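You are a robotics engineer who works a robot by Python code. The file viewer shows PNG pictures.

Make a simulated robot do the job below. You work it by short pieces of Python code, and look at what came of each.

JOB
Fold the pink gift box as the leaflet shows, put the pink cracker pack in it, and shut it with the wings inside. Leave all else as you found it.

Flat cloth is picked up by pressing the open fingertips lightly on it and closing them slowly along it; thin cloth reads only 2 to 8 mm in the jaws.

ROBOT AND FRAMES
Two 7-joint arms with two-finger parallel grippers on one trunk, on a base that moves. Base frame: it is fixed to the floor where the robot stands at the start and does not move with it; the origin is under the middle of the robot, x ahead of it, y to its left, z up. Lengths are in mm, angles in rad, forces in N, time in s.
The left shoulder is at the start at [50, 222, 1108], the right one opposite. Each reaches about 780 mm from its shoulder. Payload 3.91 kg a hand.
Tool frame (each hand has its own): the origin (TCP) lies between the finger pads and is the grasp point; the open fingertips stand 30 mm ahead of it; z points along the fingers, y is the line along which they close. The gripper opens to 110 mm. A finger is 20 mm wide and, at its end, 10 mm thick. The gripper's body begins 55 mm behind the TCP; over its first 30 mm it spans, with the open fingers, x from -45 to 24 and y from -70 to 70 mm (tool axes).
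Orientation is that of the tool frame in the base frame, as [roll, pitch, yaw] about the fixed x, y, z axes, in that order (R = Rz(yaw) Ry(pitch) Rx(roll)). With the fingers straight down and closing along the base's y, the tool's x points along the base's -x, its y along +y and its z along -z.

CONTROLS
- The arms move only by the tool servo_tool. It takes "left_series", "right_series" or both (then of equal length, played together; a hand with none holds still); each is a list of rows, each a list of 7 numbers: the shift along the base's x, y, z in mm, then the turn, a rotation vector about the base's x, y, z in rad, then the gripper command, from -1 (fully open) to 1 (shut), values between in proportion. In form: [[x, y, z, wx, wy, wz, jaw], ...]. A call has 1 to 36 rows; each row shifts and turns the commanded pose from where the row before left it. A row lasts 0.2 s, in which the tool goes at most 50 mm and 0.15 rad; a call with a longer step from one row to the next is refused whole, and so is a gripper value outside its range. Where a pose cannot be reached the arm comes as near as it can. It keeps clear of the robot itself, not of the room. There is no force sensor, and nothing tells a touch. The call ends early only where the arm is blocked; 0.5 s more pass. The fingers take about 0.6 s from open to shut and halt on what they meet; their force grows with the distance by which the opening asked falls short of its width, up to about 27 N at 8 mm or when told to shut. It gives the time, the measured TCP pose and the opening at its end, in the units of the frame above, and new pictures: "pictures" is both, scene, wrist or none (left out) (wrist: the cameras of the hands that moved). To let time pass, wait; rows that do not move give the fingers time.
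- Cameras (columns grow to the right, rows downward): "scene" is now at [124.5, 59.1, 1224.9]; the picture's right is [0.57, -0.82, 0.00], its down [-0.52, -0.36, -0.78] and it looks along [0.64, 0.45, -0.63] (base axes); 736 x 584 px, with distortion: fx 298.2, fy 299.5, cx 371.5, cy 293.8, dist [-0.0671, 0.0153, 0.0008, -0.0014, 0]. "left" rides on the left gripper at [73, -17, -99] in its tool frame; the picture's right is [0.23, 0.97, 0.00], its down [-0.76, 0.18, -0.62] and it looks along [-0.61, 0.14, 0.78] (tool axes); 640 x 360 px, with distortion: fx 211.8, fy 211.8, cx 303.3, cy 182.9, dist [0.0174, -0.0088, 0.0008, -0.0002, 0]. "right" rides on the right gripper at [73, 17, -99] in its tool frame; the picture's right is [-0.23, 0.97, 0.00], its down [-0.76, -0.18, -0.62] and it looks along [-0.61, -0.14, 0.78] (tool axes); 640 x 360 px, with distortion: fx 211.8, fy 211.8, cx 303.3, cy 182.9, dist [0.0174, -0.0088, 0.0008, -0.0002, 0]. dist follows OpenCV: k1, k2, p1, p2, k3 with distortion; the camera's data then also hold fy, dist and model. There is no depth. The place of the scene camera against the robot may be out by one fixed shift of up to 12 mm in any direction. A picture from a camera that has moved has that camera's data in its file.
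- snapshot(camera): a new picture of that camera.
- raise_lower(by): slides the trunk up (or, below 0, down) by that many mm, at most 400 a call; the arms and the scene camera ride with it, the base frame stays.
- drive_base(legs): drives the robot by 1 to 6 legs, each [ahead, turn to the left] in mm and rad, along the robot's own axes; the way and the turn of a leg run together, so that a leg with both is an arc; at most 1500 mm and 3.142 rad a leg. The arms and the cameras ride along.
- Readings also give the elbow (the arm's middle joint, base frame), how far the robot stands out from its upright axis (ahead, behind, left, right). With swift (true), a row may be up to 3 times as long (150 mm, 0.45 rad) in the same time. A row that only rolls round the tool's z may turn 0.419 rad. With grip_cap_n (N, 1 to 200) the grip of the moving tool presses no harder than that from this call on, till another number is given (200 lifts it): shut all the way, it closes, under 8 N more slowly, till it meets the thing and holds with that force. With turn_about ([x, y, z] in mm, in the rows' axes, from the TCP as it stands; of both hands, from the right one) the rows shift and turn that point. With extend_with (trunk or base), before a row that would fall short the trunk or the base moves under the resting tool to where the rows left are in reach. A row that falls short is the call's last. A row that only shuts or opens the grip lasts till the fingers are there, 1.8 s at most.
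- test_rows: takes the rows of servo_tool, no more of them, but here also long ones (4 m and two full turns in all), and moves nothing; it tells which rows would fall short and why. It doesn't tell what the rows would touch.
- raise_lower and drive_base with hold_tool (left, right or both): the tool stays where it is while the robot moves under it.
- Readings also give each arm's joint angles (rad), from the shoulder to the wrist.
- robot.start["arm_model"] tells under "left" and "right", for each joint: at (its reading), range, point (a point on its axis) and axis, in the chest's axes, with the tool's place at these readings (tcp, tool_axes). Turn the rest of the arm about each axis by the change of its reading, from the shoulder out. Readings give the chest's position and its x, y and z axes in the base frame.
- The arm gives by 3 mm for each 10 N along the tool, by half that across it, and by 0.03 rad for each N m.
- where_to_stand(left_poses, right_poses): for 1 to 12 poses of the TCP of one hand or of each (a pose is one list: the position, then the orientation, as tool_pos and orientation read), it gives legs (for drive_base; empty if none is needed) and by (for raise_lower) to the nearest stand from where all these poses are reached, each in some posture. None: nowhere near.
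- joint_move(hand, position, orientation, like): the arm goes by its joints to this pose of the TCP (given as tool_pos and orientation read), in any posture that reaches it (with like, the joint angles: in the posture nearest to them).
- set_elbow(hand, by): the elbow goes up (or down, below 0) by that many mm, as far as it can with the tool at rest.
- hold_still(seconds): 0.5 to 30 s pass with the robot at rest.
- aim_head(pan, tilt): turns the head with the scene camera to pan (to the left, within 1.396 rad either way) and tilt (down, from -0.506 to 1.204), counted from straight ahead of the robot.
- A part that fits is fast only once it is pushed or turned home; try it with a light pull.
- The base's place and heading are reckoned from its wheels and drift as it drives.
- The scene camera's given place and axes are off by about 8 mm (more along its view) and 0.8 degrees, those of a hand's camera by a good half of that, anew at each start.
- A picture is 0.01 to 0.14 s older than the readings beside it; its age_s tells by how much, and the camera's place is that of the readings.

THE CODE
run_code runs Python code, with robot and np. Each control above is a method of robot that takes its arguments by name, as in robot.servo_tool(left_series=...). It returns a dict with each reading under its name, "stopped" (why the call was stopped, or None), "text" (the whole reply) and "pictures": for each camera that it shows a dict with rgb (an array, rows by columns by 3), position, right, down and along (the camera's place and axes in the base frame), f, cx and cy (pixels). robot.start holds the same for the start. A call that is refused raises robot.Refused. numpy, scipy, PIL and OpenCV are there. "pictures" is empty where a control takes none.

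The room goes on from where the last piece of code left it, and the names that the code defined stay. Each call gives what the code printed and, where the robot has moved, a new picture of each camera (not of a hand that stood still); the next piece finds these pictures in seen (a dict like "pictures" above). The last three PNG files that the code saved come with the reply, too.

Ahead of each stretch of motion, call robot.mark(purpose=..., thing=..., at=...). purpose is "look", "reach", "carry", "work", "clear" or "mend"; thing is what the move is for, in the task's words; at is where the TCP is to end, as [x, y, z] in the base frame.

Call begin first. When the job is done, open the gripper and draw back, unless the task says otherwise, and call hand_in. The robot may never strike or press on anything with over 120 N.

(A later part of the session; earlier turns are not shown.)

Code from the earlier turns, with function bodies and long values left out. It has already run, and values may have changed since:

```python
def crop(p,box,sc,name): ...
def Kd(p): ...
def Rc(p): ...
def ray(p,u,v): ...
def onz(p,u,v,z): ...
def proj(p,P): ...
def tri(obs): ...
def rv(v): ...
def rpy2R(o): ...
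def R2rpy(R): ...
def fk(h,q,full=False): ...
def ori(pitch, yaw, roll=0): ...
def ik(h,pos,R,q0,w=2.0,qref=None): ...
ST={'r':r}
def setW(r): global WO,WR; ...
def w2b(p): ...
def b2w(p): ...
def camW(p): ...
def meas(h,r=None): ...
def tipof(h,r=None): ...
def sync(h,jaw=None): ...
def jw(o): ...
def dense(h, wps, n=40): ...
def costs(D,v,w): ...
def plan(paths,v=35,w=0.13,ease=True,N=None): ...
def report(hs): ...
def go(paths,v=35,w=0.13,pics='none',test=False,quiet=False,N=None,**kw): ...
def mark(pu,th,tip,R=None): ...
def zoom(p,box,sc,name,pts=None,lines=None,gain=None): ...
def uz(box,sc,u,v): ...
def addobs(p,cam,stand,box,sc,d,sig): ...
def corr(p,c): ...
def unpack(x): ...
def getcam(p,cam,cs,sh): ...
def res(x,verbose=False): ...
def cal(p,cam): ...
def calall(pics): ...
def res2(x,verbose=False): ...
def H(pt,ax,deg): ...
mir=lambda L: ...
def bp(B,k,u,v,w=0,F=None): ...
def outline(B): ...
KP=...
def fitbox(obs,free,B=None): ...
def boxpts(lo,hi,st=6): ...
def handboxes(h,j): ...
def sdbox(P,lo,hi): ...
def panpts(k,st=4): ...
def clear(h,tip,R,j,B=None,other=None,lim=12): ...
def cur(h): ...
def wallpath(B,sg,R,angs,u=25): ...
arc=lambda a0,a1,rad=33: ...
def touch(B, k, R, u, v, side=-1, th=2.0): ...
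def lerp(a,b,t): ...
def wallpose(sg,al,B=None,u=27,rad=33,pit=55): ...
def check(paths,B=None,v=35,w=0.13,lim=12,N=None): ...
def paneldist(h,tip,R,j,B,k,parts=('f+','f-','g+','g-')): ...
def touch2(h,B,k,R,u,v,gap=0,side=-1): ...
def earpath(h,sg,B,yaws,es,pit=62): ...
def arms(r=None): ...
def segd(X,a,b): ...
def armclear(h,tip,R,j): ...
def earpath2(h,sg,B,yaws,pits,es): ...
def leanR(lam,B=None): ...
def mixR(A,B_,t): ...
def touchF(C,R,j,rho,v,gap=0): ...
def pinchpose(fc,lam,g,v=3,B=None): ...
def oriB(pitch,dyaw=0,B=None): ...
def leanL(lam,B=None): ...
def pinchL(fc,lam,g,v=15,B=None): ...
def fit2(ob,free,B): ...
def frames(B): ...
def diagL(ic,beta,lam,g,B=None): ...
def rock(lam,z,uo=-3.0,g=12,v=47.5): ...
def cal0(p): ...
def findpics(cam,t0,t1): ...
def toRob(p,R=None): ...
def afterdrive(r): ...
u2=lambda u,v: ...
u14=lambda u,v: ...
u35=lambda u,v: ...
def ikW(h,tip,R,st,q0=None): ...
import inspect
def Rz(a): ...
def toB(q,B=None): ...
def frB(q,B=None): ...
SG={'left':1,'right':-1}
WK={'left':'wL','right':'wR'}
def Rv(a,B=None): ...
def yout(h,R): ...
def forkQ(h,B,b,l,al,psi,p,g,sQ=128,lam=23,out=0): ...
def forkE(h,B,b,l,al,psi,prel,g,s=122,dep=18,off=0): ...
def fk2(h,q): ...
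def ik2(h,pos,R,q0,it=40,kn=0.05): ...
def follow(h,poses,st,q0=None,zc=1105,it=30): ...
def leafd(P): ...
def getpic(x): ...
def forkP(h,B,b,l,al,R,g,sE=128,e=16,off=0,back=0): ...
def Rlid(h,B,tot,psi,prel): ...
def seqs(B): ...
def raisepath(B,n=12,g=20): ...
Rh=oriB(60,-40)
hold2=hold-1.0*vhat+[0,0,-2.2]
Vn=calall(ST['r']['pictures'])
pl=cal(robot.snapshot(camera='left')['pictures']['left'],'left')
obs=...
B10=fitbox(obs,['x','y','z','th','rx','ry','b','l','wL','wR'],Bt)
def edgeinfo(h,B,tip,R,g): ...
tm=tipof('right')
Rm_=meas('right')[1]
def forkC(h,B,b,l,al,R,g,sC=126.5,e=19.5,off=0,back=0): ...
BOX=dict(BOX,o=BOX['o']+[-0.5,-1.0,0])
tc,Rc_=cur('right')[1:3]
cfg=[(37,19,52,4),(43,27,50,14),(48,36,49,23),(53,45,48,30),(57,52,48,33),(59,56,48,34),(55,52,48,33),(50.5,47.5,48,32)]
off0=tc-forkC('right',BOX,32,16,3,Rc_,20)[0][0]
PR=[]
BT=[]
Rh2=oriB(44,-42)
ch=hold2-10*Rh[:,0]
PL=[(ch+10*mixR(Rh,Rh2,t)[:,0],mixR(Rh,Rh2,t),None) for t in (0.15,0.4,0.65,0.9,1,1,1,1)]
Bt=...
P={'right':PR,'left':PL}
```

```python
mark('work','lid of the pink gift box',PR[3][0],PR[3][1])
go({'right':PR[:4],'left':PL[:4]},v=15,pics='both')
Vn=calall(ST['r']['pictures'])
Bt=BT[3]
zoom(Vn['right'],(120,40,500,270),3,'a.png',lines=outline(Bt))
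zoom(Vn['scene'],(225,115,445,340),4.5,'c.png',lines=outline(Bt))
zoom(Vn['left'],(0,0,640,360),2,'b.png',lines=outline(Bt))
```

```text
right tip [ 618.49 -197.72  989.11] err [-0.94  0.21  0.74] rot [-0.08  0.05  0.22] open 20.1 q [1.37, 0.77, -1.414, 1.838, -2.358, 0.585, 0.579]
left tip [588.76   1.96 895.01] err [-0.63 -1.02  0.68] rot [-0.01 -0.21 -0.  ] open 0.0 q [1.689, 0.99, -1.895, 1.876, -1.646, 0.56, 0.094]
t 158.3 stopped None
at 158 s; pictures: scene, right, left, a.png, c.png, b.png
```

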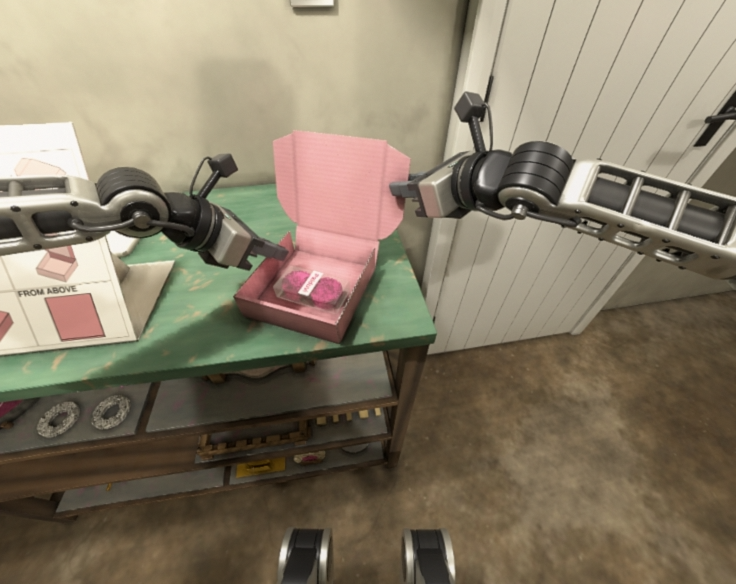

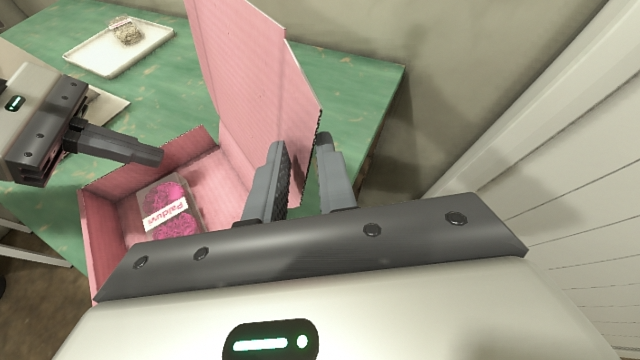

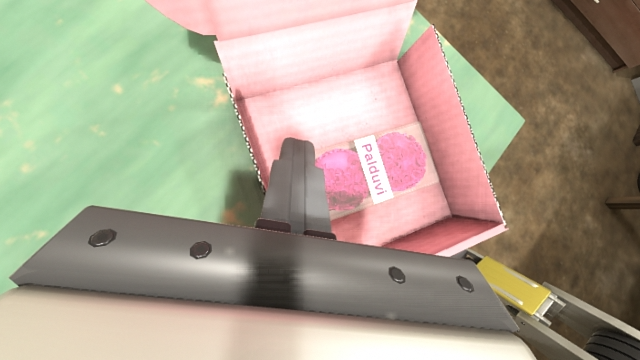

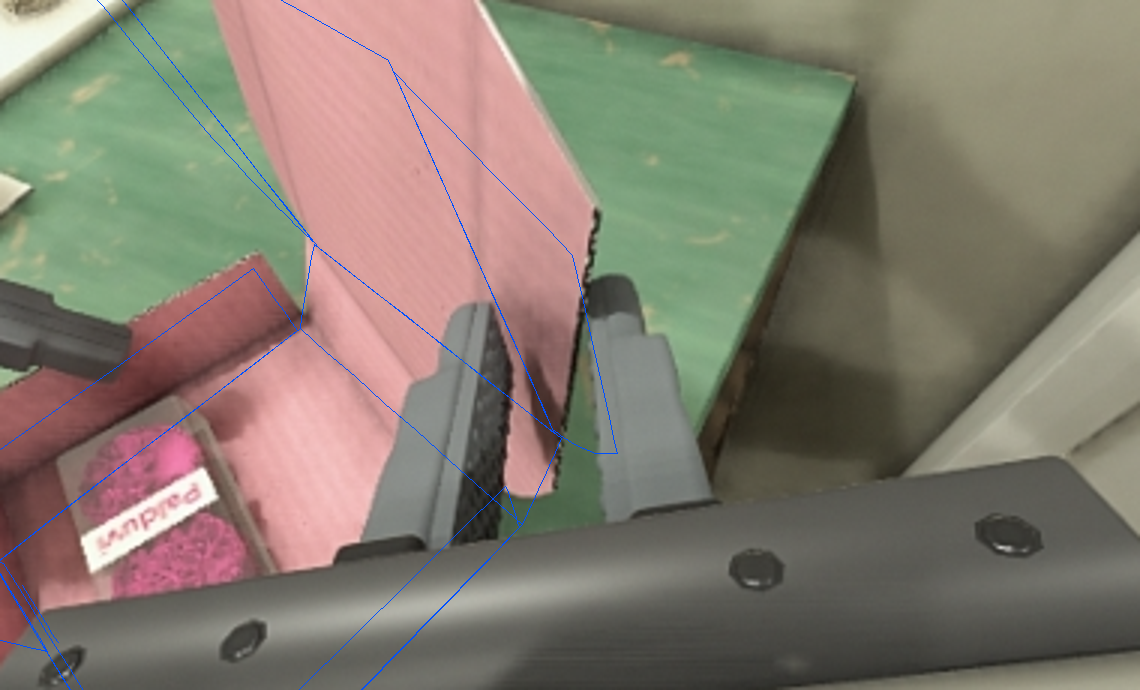

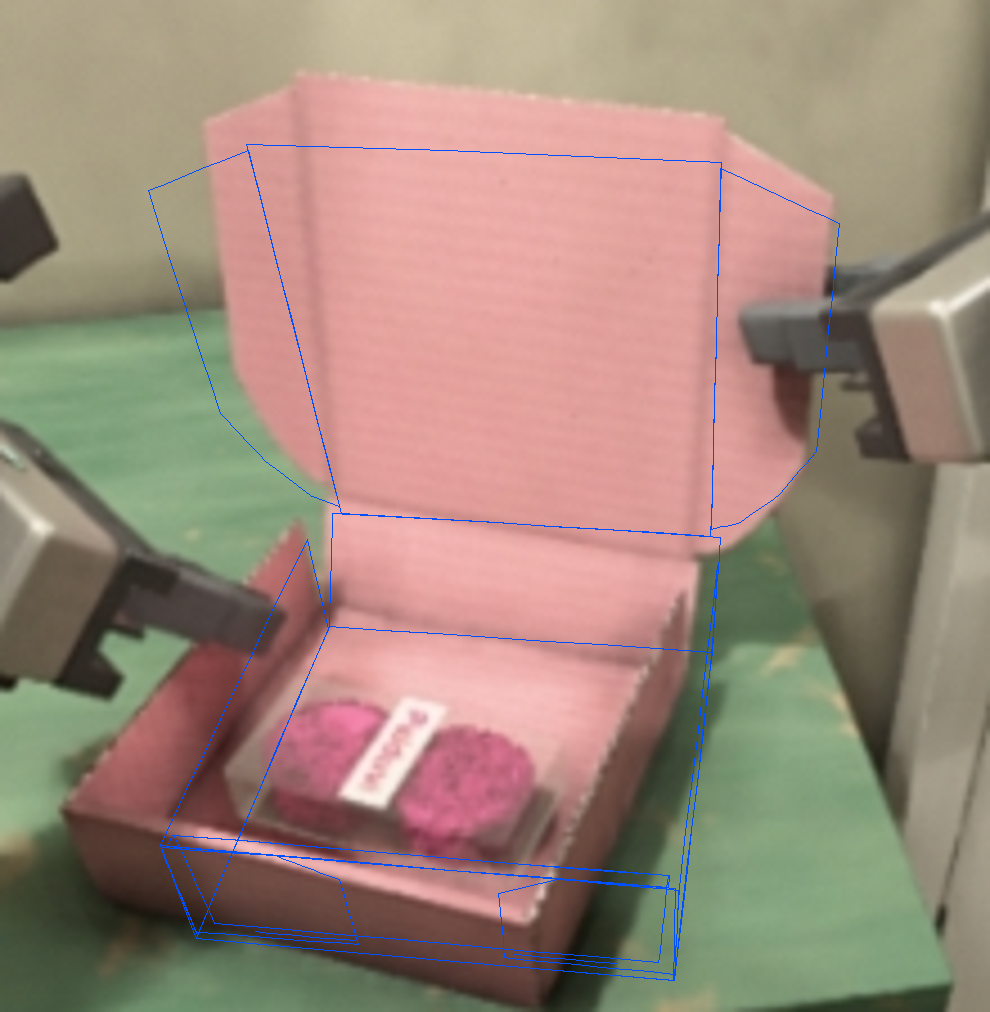

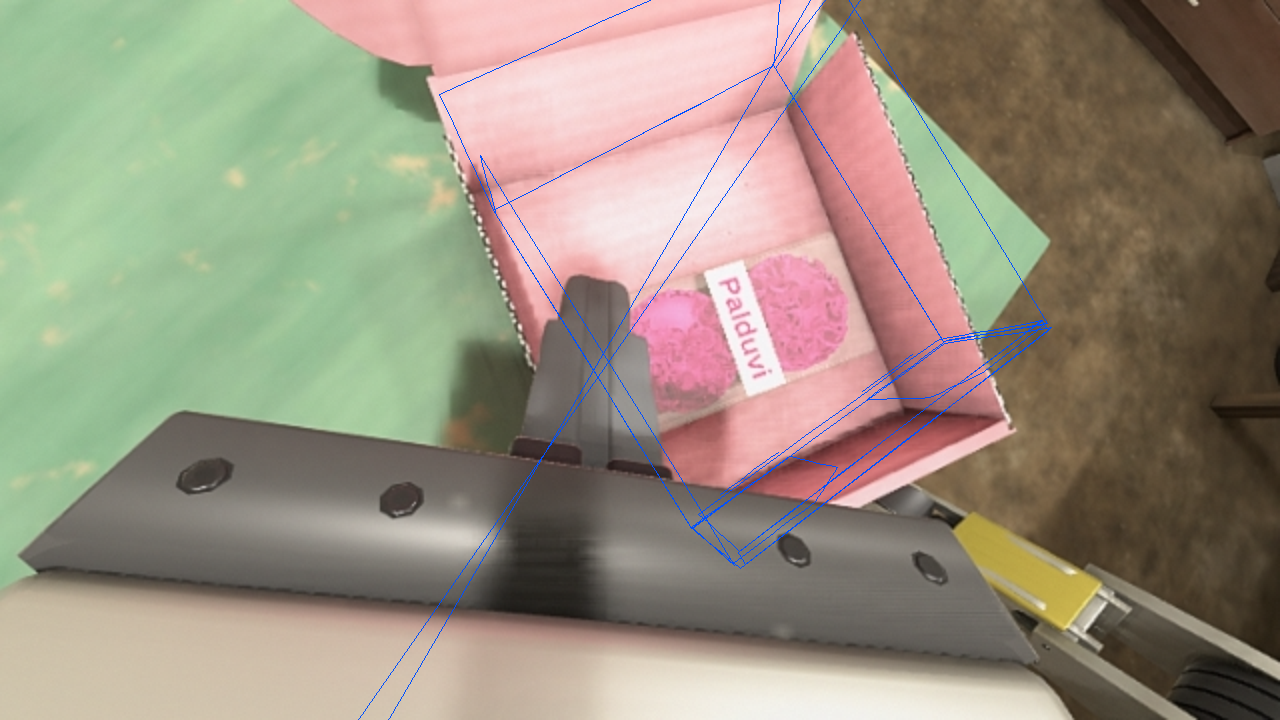

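```python
zoom(Vn['scene'],(225,120,425,350),4.5,'c.png')
zoom(Vn['right'],(60,0,380,310),3.4,'a.png')
zoom(Vn['left'],(140,0,540,270),3,'b.png')
```

```text
at 158 s; pictures: c.png, a.png, b.png
```

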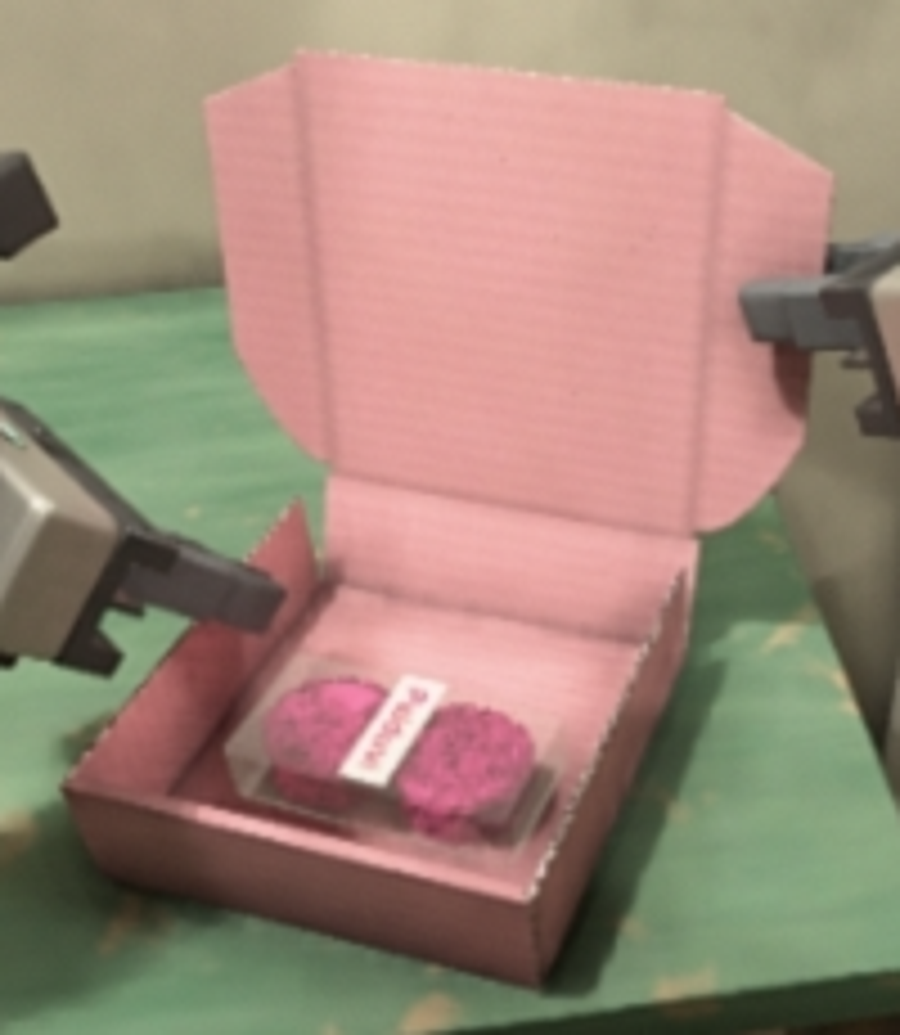

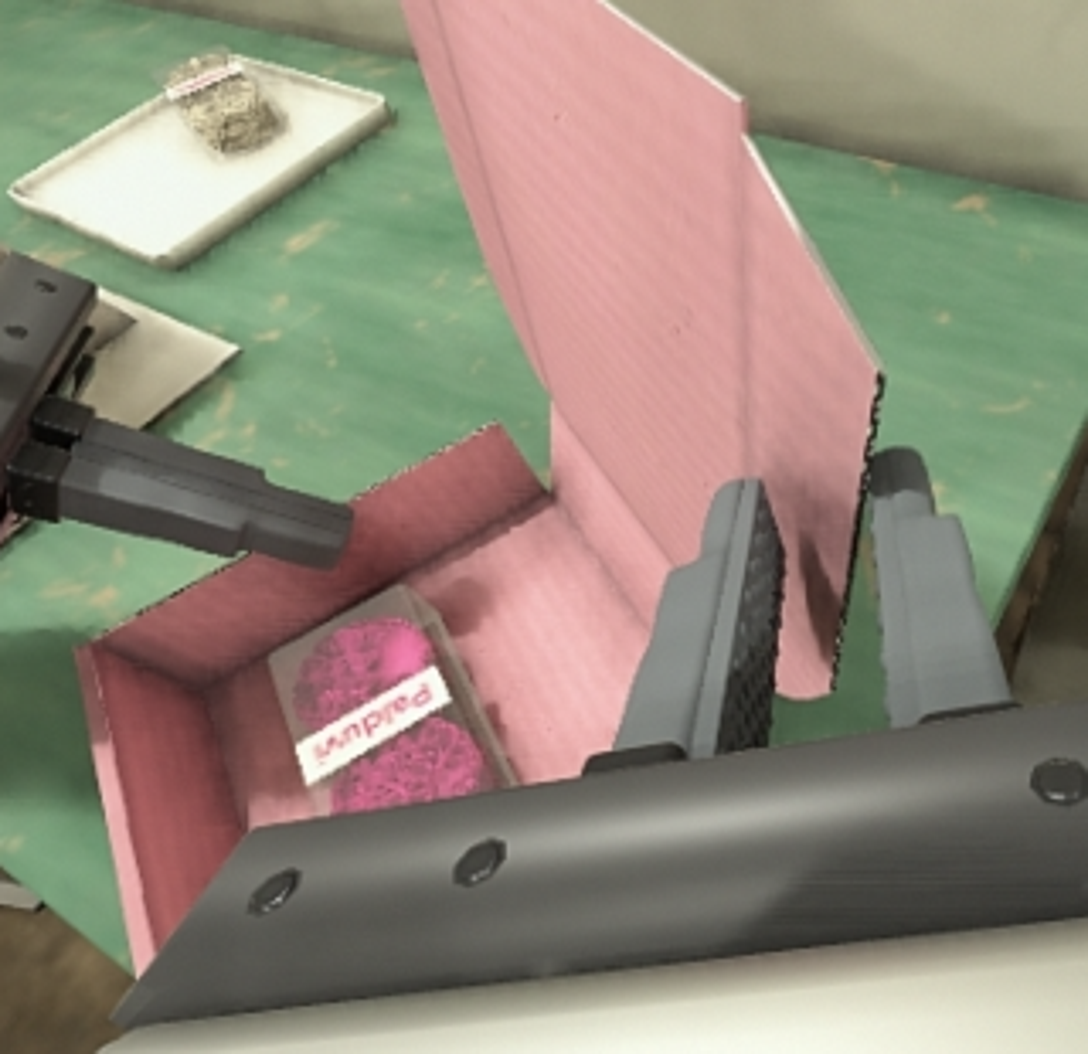

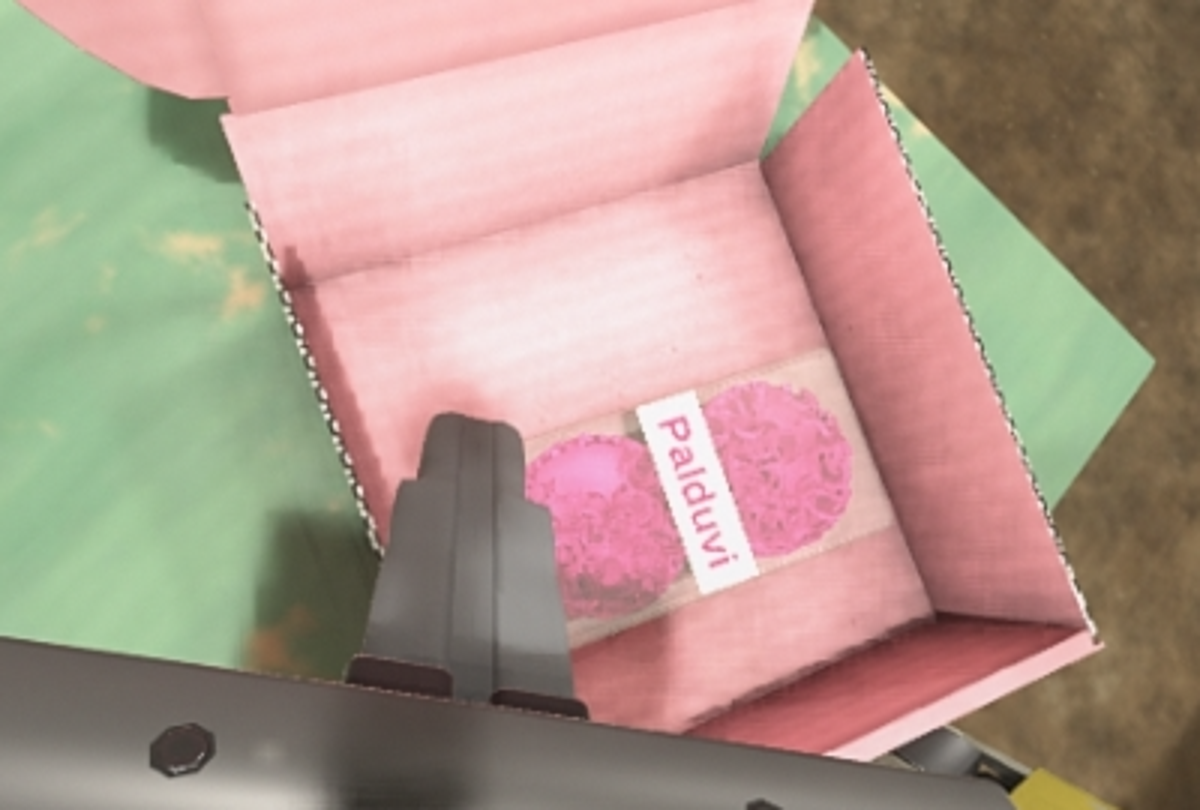

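```python
KP['bTL']=('b',222,84.5); KP['bTR']=('b',222,-84.5)
obs=[(Vn['scene'],(225,120),4.5,{'lBL':(298,50),'lBR':(724,95),'wL':(205,103),'wR':(832,175),'wL2':(235,352),'wR2':(803,440),'sLB':(300,497),'sRB':(686,567),'fTL':(62,788),'fTR':(531,904),'cL':(103,874),'cR':(541,984),'bTL':(326,476),'bTR':(698,541)}),
     (Vn['left'],(140,0),3,{'fTR':(1102,646),'sLB':(249,204),'sRB':(863,49),'bTL':(221,115),'bBR':(761,160)}),
     (Vn['right'],(60,0),3.4,{'lBR':(744,99),'wR':(881,370),'sLB':(499,422),'fTL':(80,647),'bBL':(551,493)})]
B11=fitbox(obs,['x','y','z','th','rx','ry','b','l','wL','wR'],dict(Bt,th=-28))
for k in ['cL','cR','bBL','bBR']:
    print(k,np.round(bp(B11,*KP[k]),1))
print(edgeinfo('right',B11,tipof('right'),meas('right')[1],20.1))
print(clear('left',tipof('left'),meas('left')[1],1,B11,None,25),clear('right',tipof('right'),meas('right')[1],jw(20),B11,None,25))
zoom(Vn['scene'],(225,120,425,350),4.5,'c.png',lines=outline(B11))
```

```text
{'x': 473.6, 'y': -7.2, 'z': 843.1, 'th': -26.2, 'rx': -0.2, 'ry': -0.4, 'b': 59.9, 'l': 20.3, 'wL': 6.0, 'wR': 4.6} res [ 0.6  1.4  0.4  1.1 -0.3 -0.3  0.8 -0.4  0.2  0.   0.5  0.6 -0.4  0.6  0.7  1.2 -0.4 -0.6 -0.2 -0.3  0.1  0.3  0.5  1.7  1.  -0.1  1.6  0.5 -1.2
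 -3.6  1.2  0.4 -0.3 -0.1  0.2 -0.3  0.   1.5 -0.1 -0.1 -0.4 -4.2  0.2 -1.3 -1.9 -1.2 -0.7 -1. ]
cL [511.1  69.1 842.8]
cR [436.1 -83.5 843.5]
bBL [664.7  -7.1 844. ]
bBR [ 590.2 -158.6  844.7]
{-10: {'s': np.float64(98.0), 'e': np.float64(10.0), 'gap': np.float64(6.3)}, 0: {'s': np.float64(108.9), 'e': np.float64(13.3), 'gap': np.float64(3.4)}, 10: {'s': np.float64(119.8), 'e': np.float64(16.6), 'gap': np.float64(0.5)}}
{'f+:sL': 19.2, 'f-:sL': 11.5, 'g+:sL': 19.4, 'g-:sL': 13.0} {'f-:l': 19.4, 'f+:wR': -0.4, 'f-:wR': 5.9, 'g+:wR': 5.8, 'g-:wR': 18.5}
at 158 s; pictures: c.png
```

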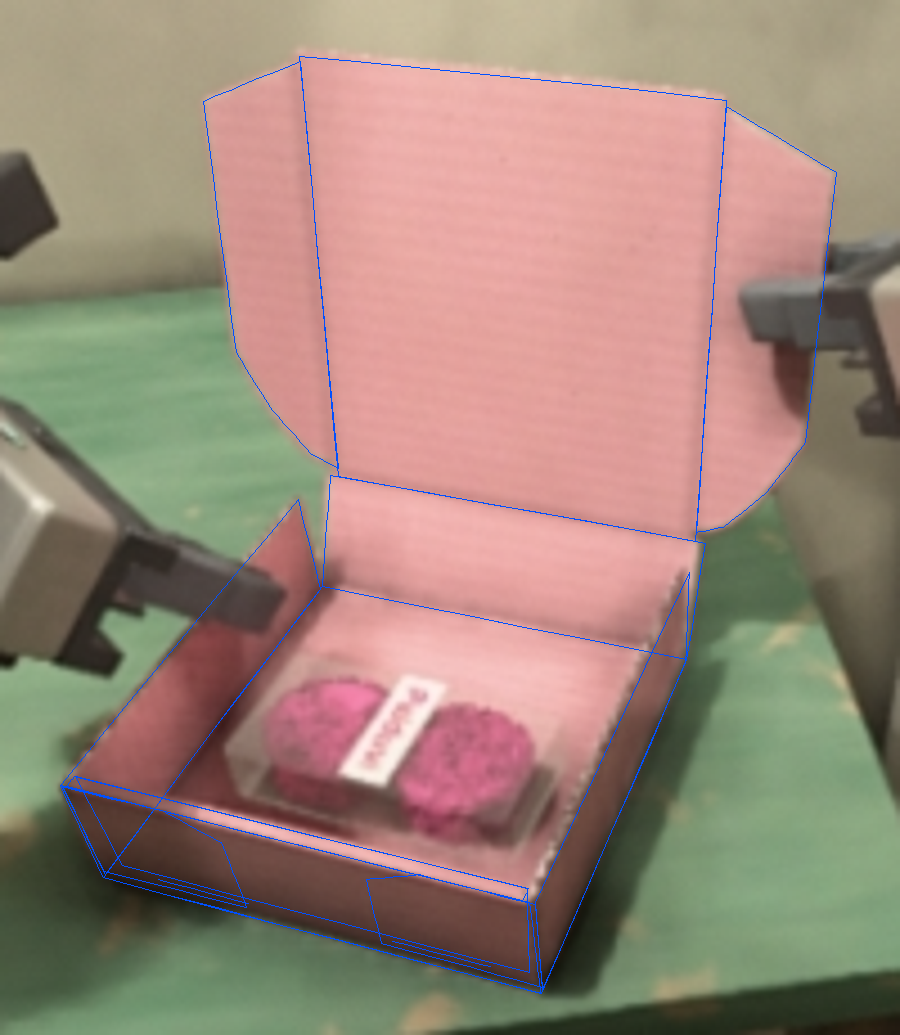

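```python
B12=fitbox(obs,['x','y','th','b','l','wL','wR'],dict(B11,o=np.r_[B11['o'][:2],842.3],rx=0,ry=0))
print(proj(Vn['scene'],np.array([628,230,1107.])),proj(Vn['scene'],np.array([481,234,841.])))
r=ST['r']; stn=(*b2w(r['chest position'])[:2],np.degrees(np.arctan2(r['chest axes'][0][1],r['chest axes'][0][0])-0.276)); zc=r['chest position'][2]; print(stn,zc)
def follow2(h,poses,q,kn=0.0,it=15):
    Z=Rz(stn[2]); O=np.array([stn[0],stn[1],zc]); out=[]
    for tip,R,*_ in poses:
        q,e,P=ik2(h,Z.T@(tip-30*R[:,2]-O),Z.T@R,q,it,kn)
        out.append((q.copy(),e,(Z@P.T).T+O))
    return out
qL=np.array(r['left_joint angles'])
tl,Rl_=cur('left')[1:3]
for psi,pr in [(48,32),(45,40),(40,32),(40,40),(36,36),(36,45)]:
    RL=Rlid('left',B12,80,psi,pr)
    fin=forkC('left',B12,60,20,0,RL,20,sC=122,e=18)[0]
    pre_=forkC('left',B12,60,20,0,RL,36,sC=122,e=18,off=9,back=30)[0]
    ps_=[(tl+(pre_[0]-tl)*t,mixR(Rl_,RL,t)) for t in (0.25,0.5,0.75,1)]+[fin]
    for kn in (0,0.05):
        f=follow2('left',ps_,qL,kn)
        print(psi,pr,kn,[leafd(x[2]) for x in f],'e%.1f'%f[-1][1],np.round(f[-1][0],2),'elb',np.round(f[-1][2][3]),'wr',np.round(f[-1][2][5]))
```

```text
{'x': 474.8, 'y': -7.5, 'th': -26.0, 'b': 63.8, 'l': 16.4, 'wL': 3.7, 'wR': 4.3} res [ 0.5  1.8  0.4  1.9 -0.1 -0.1  0.8  0.4  0.1  0.2  0.2  1.3 -0.1  0.9  0.7  1.6  0.2 -1.   0.3 -0.8  0.4 -0.   0.8  1.3  0.4  0.4  1.1  1.2 -3.6
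 -5.7  0.4  0.2 -3.6  0.5  0.3  2.2 -2.3  1.9  0.1  2.5 -0.3 -2.1  1.5 -1.1 -0.4 -1.6  0.1 -0.9]
[[ 70.3  122.35]] [[137.66 342.15]]
(np.float64(44.23316240182795), np.float64(-53.697554357098156), np.float64(-9.412071131546893)) 1104.5
48 32 0 [98, 71, 48, 41, 49] e0.0 [ 1.6   0.57 -1.55  0.8  -0.78  1.16 -0.99] elb [ 411.  256. 1112.] wr [ 684.  164. 1124.]
48 32 0.05 [96, 71, 47, 37, 48] e0.0 [ 1.48  0.55 -1.24  0.8  -1.05  1.24 -0.92] elb [ 412.  252. 1087.] wr [ 684.  164. 1124.]
45 40 0 [104, 83, 67, 71, 72] e0.0 [ 1.67  0.53 -1.62  0.79 -0.87  1.2  -0.87] elb [ 414.  244. 1129.] wr [ 684.  144. 1146.]
45 40 0.05 [102, 81, 65, 66, 69] e0.0 [ 1.55  0.52 -1.32  0.79 -1.14  1.29 -0.81] elb [ 416.  242. 1104.] wr [ 684.  144. 1146.]
40 32 0 [104, 83, 63, 53, 58] e0.0 [ 1.62  0.65 -1.59  1.   -0.88  0.97 -0.78] elb [ 402.  279. 1117.] wr [ 662.  154. 1126.]
40 32 0.05 [102, 82, 62, 49, 57] e0.0 [ 1.46  0.63 -1.24  1.   -1.17  1.09 -0.69] elb [ 403.  274. 1082.] wr [ 662.  154. 1126.]
40 40 0 [107, 90, 76, 77, 77] e0.0 [ 1.68  0.57 -1.65  0.91 -0.93  1.1  -0.73] elb [ 409.  257. 1133.] wr [ 672.  138. 1148.]
40 40 0.05 [105, 88, 73, 72, 73] e0.0 [ 1.54  0.56 -1.32  0.91 -1.2   1.21 -0.66] elb [ 412.  255. 1102.] wr [ 672.  138. 1148.]
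36 36 0 [109, 92, 77, 72, 73] e0.0 [ 1.67  0.64 -1.65  1.04 -0.96  0.96 -0.63] elb [ 402.  277. 1129.] wr [ 657.  140. 1139.]
36 36 0.05 [106, 90, 75, 67, 71] e0.0 [ 1.5   0.63 -1.28  1.04 -1.26  1.1  -0.56] elb [ 404.  273. 1091.] wr [ 657.  140. 1139.]
36 45 0 [112, 99, 91, 98, 94] e0.0 [ 1.73  0.54 -1.7   0.91 -1.    1.12 -0.6 ] elb [ 411.  249. 1144.] wr [ 669.  121. 1161.]
36 45 0.05 [110, 96, 87, 91, 90] e0.0 [ 1.59  0.54 -1.37  0.91 -1.27  1.24 -0.55] elb [ 414.  248. 1113.] wr [ 669.  121. 1161.]
at 158 s; pictures: none, as the robot has not moved
```

```python
for B_ in (B11,B12): print(np.round(bp(B_,'wL',342,121.2,-1),1),np.round(bp(B_,'wR',342,-121.2,-1),1))
BOX=dict(B11)
def relR(h,B,R):
    M=(Rv(B['b']+B['l']-90,B)@Rz(B['th'])).T@R
    z=M[:,2]; return dict(psi=round(-SG[h]*np.degrees(np.arctan2(z[1],z[0])),1),prel=round(np.degrees(np.arcsin(-z[2])),1),roll=round(np.degrees(np.arcsin(M[2,1])),1))
print(relR('right',BOX,cur('right')[2]))
RL=Rlid('left',BOX,80,42,40)
fin=forkC('left',BOX,BOX['b'],BOX['l'],2,RL,22,sC=122,e=19)[0]
pre_=(fin[0]-30*RL[:,2]+4*yout('left',RL),RL,jw(36))
print(np.round(fin[0]),np.round(pre_[0]),clear('left',*pre_,BOX,None,25),clear('left',fin[0],RL,jw(34),BOX,None,20),clear('left',*fin,BOX,None,20))
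PLf={'left':[(tl+[0,6,36],mixR(Rl_,RL,0.1),None),(np.array([668,24,1000.]),mixR(Rl_,RL,0.75),jw(36)),pre_]}
check(PLf,BOX,v=28,lim=14)
f=follow2('left',[(p[0],p[1]) for p in PLf['left']]+[fin],qL,0.03); print([leafd(x[2]) for x in f])
go(PLf,v=28,test=True)
print(np.round(plan(PLf,28,0.13)[0]['left'],2))
```

```text
[ 719.1    7.8 1005.3] [ 613.1 -210.  1006.2]
[ 719.7    7.6 1004.8] [ 613.  -209.9 1004.9]
{'psi': np.float64(52.6), 'prel': np.float64(17.3), 'roll': np.float64(15.8)}
[712.  -4. 987.] [ 710.   18. 1009.] {'f+:wL': 20.5, 'f-:wL': 13.5} {'f+:l': 12.9, 'f+:wL': 7.6, 'f-:wL': 6.9, 'g+:wL': 19.2, 'g-:wL': 7.1} {'f+:l': 12.9, 'f+:wL': 3.4, 'f-:wL': 0.9, 'g+:wL': 14.7, 'g-:wL': 1.3}
7 left [ 697.   20. 1006.] {'f-:wL': 12.0}
8 left [ 710.   18. 1009.] {'f-:wL': 13.5}
[130, 78, 70, 72]
8 every row is in reach
[[-0.43  2.31 13.46 -0.    0.   -0.01  1.  ]
 [ 2.25  5.41 25.41 -0.    0.01 -0.02  0.97]
 [18.67  9.6  17.48 -0.01  0.02 -0.03  0.81]
 [18.69  9.58 17.47 -0.01  0.02 -0.03  0.65]
 [18.72  9.56 17.45 -0.01  0.02 -0.03  0.48]
 [19.87  8.7  15.7  -0.01  0.02 -0.03  0.35]
 [26.49  3.77  5.49 -0.01  0.02 -0.03  0.35]
 [13.25  1.87  2.74 -0.    0.01 -0.01  0.35]]
at 159 s; pictures: scene
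```

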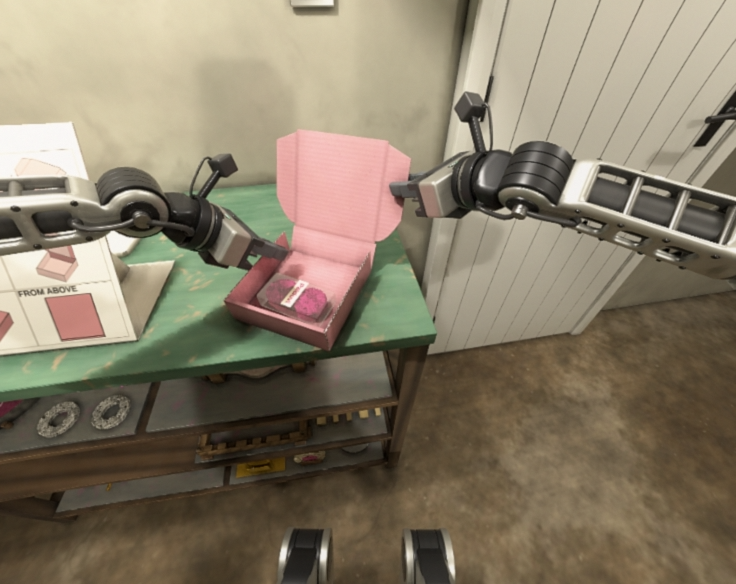

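```python
def snapall():
    V_={}
    for c in ['scene','left','right']:
        r_=robot.snapshot(camera=c); V_[c]=cal(r_['pictures'][c],c)
    print(r_.get('t'))
    return V_
prev=seen['scene']['rgb'].astype(int)
Vn=snapall()
print(np.abs(Vn['scene']['rgb'].astype(int)-prev)[120:360,215:420].mean(),np.abs(Vn['scene']['rgb'].astype(int)-prev)[400:560,450:700].mean())
zoom(Vn['scene'],(215,120,425,360),4.5,'c.png')
zoom(Vn['right'],(40,0,380,330),3.2,'a.png')
zoom(Vn['left'],(140,0,540,290),3,'b.png')
```

```text
None
0.801260162601626 0.8013666666666667
at 159 s; pictures: c.png, a.png, b.png
```

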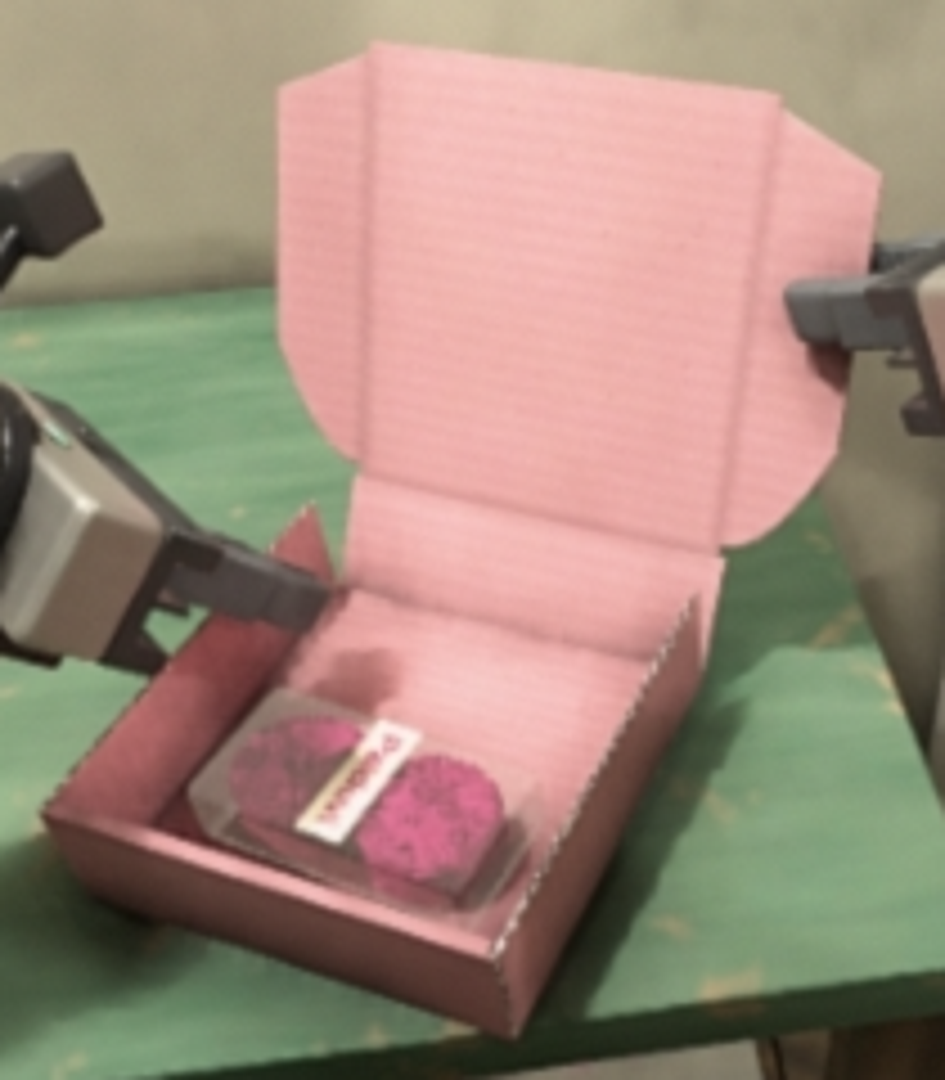

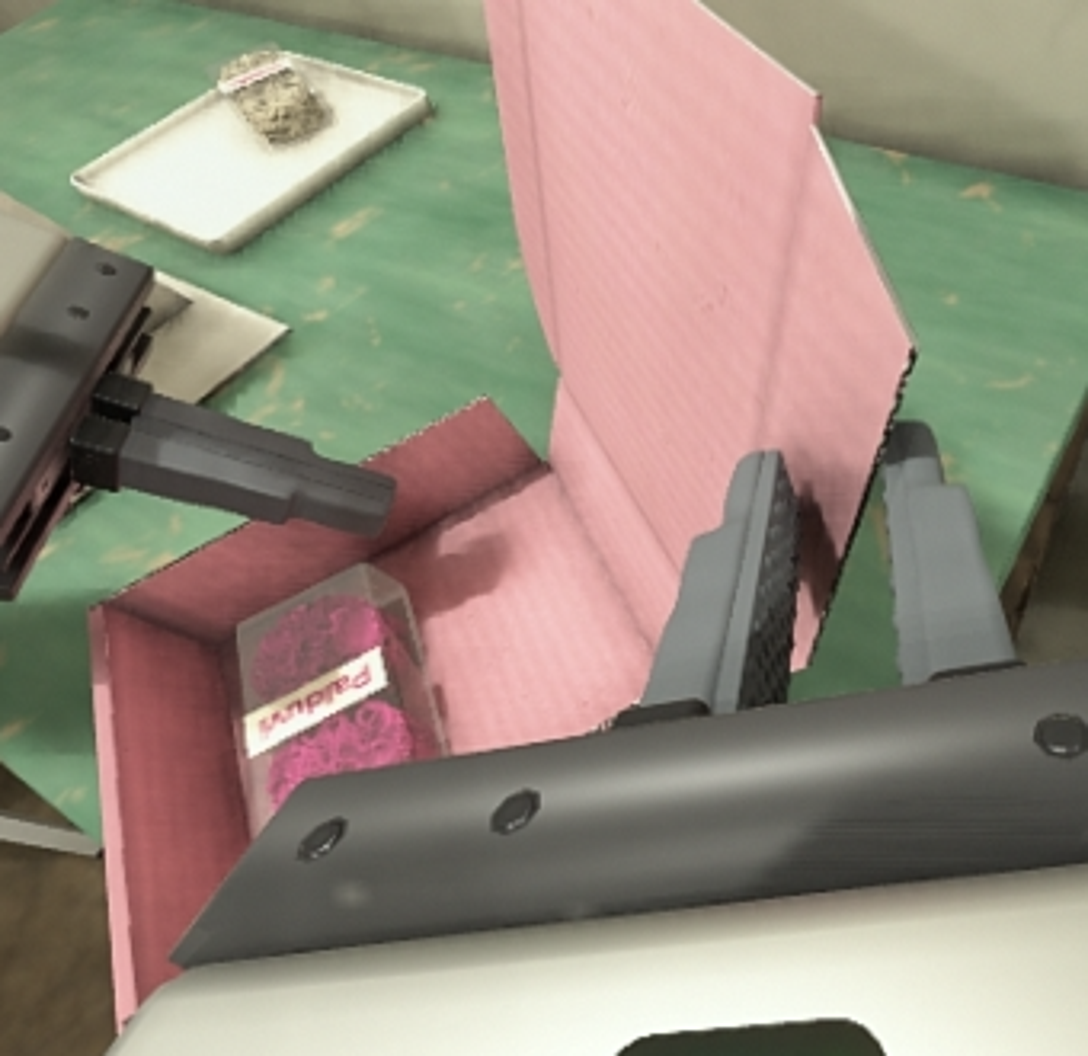

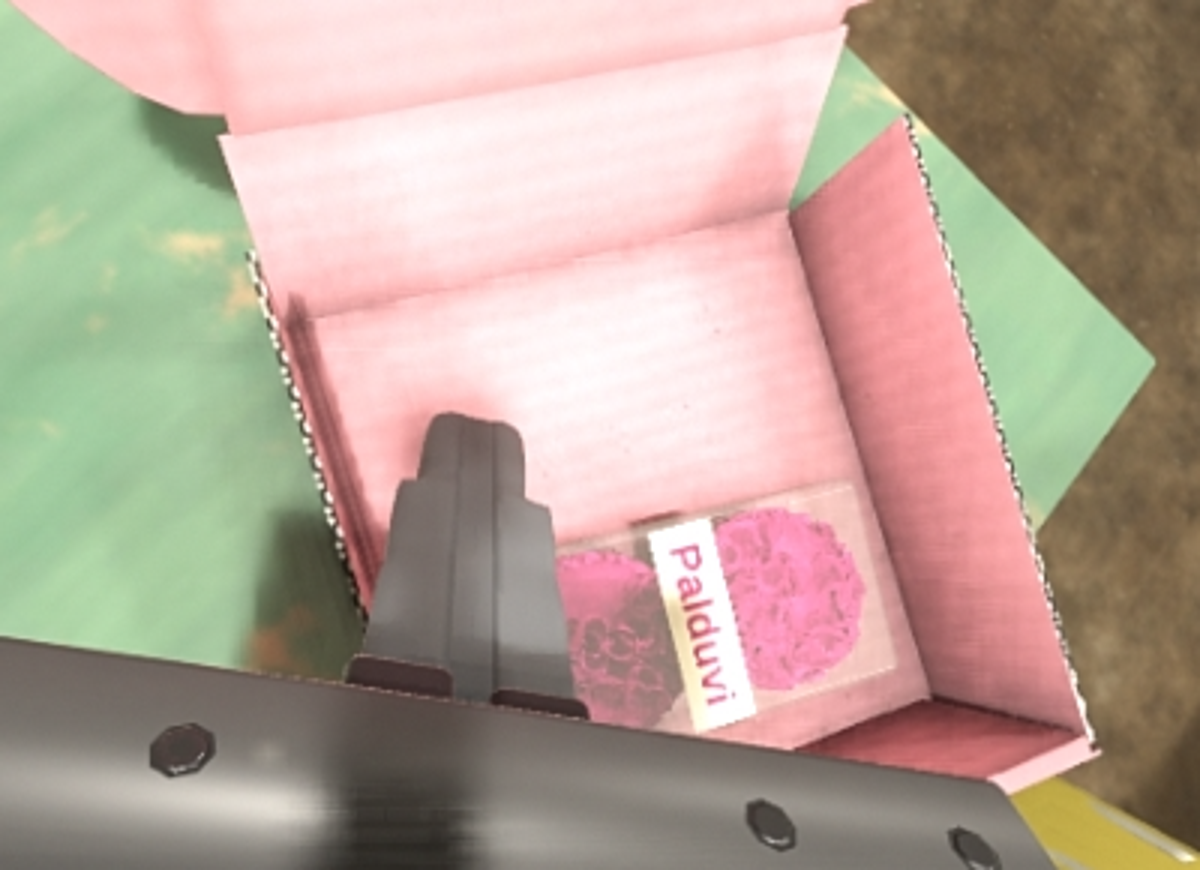

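```python
obs=[(Vn['scene'],(215,120),4.5,{'lBL':(372,42),'lBR':(780,94),'wL':(280,89),'wR':(880,176),'wL2':(279,340),'wR2':(838,448),'sLB':(312,502),'sRB':(698,591),'fTL':(41,818),'fTR':(492,960),'cL':(82,897),'cR':(516,1035),'bTL':(355,476),'bTR':(724,559)}),
     (Vn['left'],(140,0),3,{'fTR':(1098,751),'sLB':(250,252),'sRB':(908,114),'bTL':(218,137),'bTR':(847,26),'bBR':(790,210)}),
     (Vn['right'],(40,0),3.2,{'lBR':(818,94),'wR':(914,349),'sLB':(486,396),'fTL':(90,609),'bBL':(549,463)})]
B13=fitbox(obs,['x','y','z','th','rx','ry','b','l','wL','wR'],dict(B11,th=-31))
for k in ['cL','cR','bBL','bBR']:
    print(k,np.round(bp(B13,*KP[k]),1))
print(edgeinfo('right',B13,tipof('right'),meas('right')[1],20.1),relR('right',B13,cur('right')[2]))
print(clear('left',tipof('left'),meas('left')[1],1,B13,None,30),clear('right',tipof('right'),meas('right')[1],jw(20),B13,None,25))
print(toB(tipof('left'),B13))
zoom(Vn['right'],(240,60,380,230),6,'a.png',lines=outline(B13))
```

```text
{'x': 463.5, 'y': 14.4, 'z': 843.3, 'th': -29.7, 'rx': -0.1, 'ry': -3.0, 'b': 50.8, 'l': 16.5, 'wL': 3.7, 'wR': 4.4} res [ 0.5  0.9  0.2  1.1 -0.3 -0.5  0.9 -0.7  0.4  0.1  0.2  1.  -0.1  0.2  1.2  0.9 -0.3 -2.2  0.9 -0.8  2.3 -1.   0.7  0.7  0.9 -0.   1.5  0.3 -1.6
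 -0.6  0.6  1.   0.   1.7  0.9 -0.4 -0.7  0.6  0.1  2.8 -0.1 -1.1 -0.2 -5.6  0.4 -1.5 -1.3 -2.8 -1.5 -1.2]
cL [505.6  88.2 843.2]
cR [421.4 -59.4 843.5]
bBL [654.    2.9 852.2]
bBR [ 570.3 -143.7  852.6]
{-10: {'s': np.float64(97.4), 'e': np.float64(12.3), 'gap': np.float64(10.8)}, 0: {'s': np.float64(108.7), 'e': np.float64(14.6), 'gap': np.float64(6.1)}, 10: {'s': np.float64(120.1), 'e': np.float64(17.0), 'gap': np.float64(1.3)}} {'psi': np.float64(53.3), 'prel': np.float64(10.3), 'roll': np.float64(27.3)}
{'f+:sL': 25.2, 'f-:sL': 16.9, 'g+:sL': 24.6, 'g-:sL': 12.1, 'body:t1': 30.0} {'f-:l': 19.2, 'f+:wR': 0.2, 'f-:wR': 1.2, 'g+:wR': 5.6, 'g-:wR': 13.8}
[114.98  51.27  51.66]
at 159 s; pictures: a.png
```

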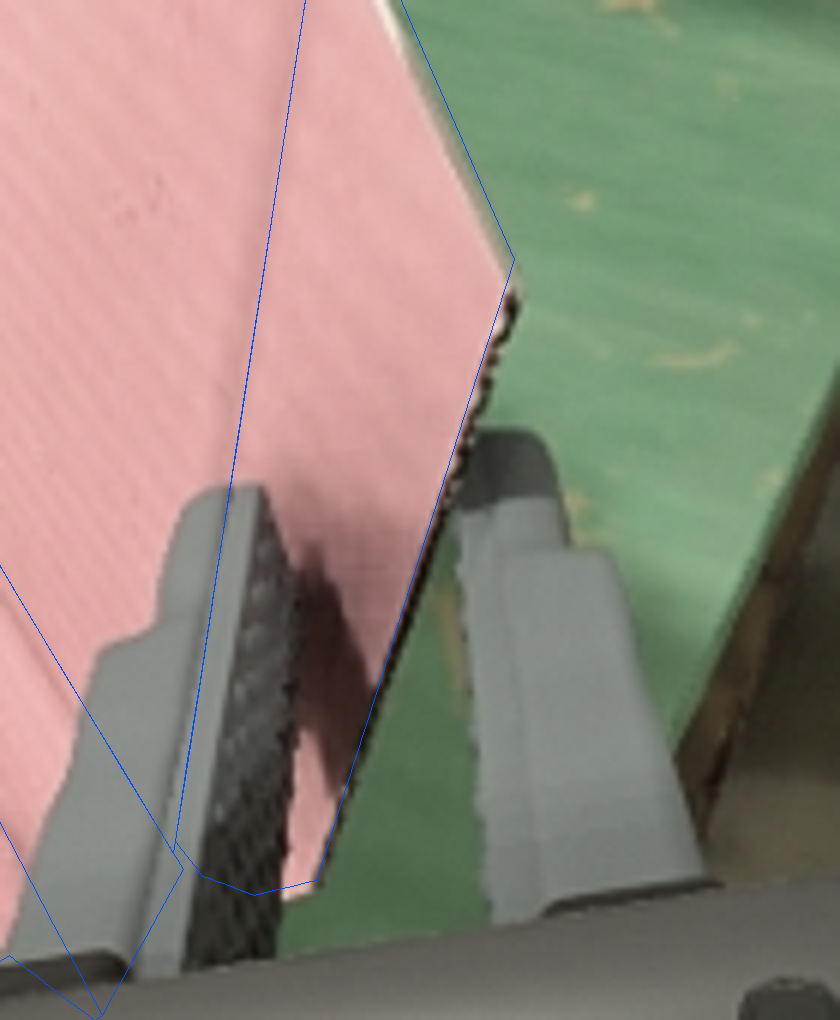

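```python
BOX=dict(B13)
def tot(B): 
    d=bp(B,'l',323,0,0)-bp(B,'l',223,0,0); d=Rz(-B['th'])@d
    return np.degrees(np.arctan2(d[2],d[0]))
T0=tot(BOX); print(T0)
qL=np.array(ST['r']['left_joint angles']); tl,Rl_=cur('left')[1:3]
for psi,pr in [(30,22),(32,24),(28,24),(34,22)]:
    RL=Rlid('left',BOX,T0,psi,pr)
    fin=forkC('left',BOX,BOX['b'],BOX['l'],3,RL,52,sC=121,e=17.5,off=6)[0]
    pre_=(fin[0]-28*RL[:,2]+2*yout('left',RL),RL,jw(52))
    way=[(tl+[0,6,40],mixR(Rl_,RL,0.1),None),(pre_[0]-[45,0,8],mixR(Rl_,RL,0.85),jw(52)),pre_]
    f=follow2('left',[(p[0],p[1]) for p in way]+[fin],qL,0.03)
    print(psi,pr,np.round(fin[0]),[leafd(x[2]) for x in f],np.round(f[-1][0],2),'e%.1f'%f[-1][1],clear('left',*fin,BOX,None,12))
RL=Rlid('left',BOX,T0,30,23)
fin=forkC('left',BOX,BOX['b'],BOX['l'],3,RL,52,sC=121,e=17.5,off=6)[0]
pre_=(fin[0]-28*RL[:,2]+2*yout('left',RL),RL,jw(52))
PLf={'left':[(tl+[0,6,40],mixR(Rl_,RL,0.1),None),(pre_[0]-[45,0,8],mixR(Rl_,RL,0.85),jw(52)),pre_]}
check(PLf,BOX,v=28,lim=16)
go({'left':PLf['left']+[fin]},v=28,test=True)
```

```text
70.26879286220385
30 22 [718. -18. 991.] [132, 86, 64, 71] [ 1.47  0.66 -1.29  1.11 -1.22  0.99 -0.47] e0.0 {'f+:l': 10.3, 'f-:wL': 5.3, 'g-:wL': 7.2}
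32 24 [717. -17. 991.] [132, 83, 63, 70] [ 1.49  0.63 -1.3   1.04 -1.18  1.05 -0.52] e0.0 {'f-:wL': 5.3, 'g-:wL': 7.1}
28 24 [718. -18. 990.] [133, 94, 73, 78] [ 1.49  0.65 -1.31  1.12 -1.27  1.   -0.4 ] e0.0 {'f+:l': 8.9, 'f+:wL': 11.2, 'f-:wL': 5.2, 'g-:wL': 7.1}
34 22 [716. -17. 991.] [131, 75, 53, 63] [ 1.47  0.63 -1.28  1.03 -1.13  1.05 -0.59] e0.0 {'f-:wL': 5.3, 'g-:wL': 7.2}
7 left [ 698.    3. 1006.] {'f-:wL': 13.7}
8 left [ 711.    3. 1008.] {'f-:wL': 11.4}
9 every row is in reach
at 159 s; pictures: scene
```

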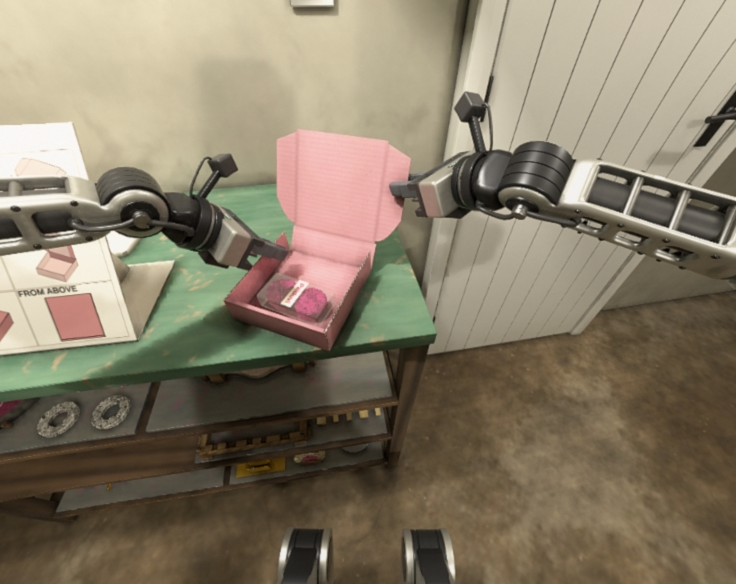

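```python
RL=Rlid('left',BOX,T0,29,24)
fin=forkC('left',BOX,BOX['b'],BOX['l'],3,RL,52,sC=121,e=17.5,off=6)[0]
pre_=(fin[0]-28*RL[:,2]+2*yout('left',RL),RL,jw(52))
PLf={'left':[(tl+[0,6,40],mixR(Rl_,RL,0.1),None),(pre_[0]-[40,0,8],mixR(Rl_,RL,0.85),jw(52)),pre_]}
mark('reach','left wing of the pink gift box',fin[0],RL)
go(PLf,v=28)
Vn=snapall()
o=outline(BOX)
zoom(Vn['scene'],(215,90,445,360),4,'c.png',lines=o)
zoom(Vn['left'],(120,0,520,260),3,'b.png',lines=o)
zoom(Vn['right'],(40,0,380,330),3,'a.png',lines=o)
print(b2w(ST['r']['left_elbow']))
```

```text
left tip [ 712.69    0.73 1010.34] err [ 2.21 -2.13  1.98] rot [ 0.14  0.17 -0.23] open 51.9 q [1.682, 0.71, -1.6, 1.129, -0.988, 0.944, -0.501]
t 160.5 stopped None
None
[ 394.31  292.87 1130.8 ]
at 161 s; pictures: scene, left, c.png, b.png, a.png
```

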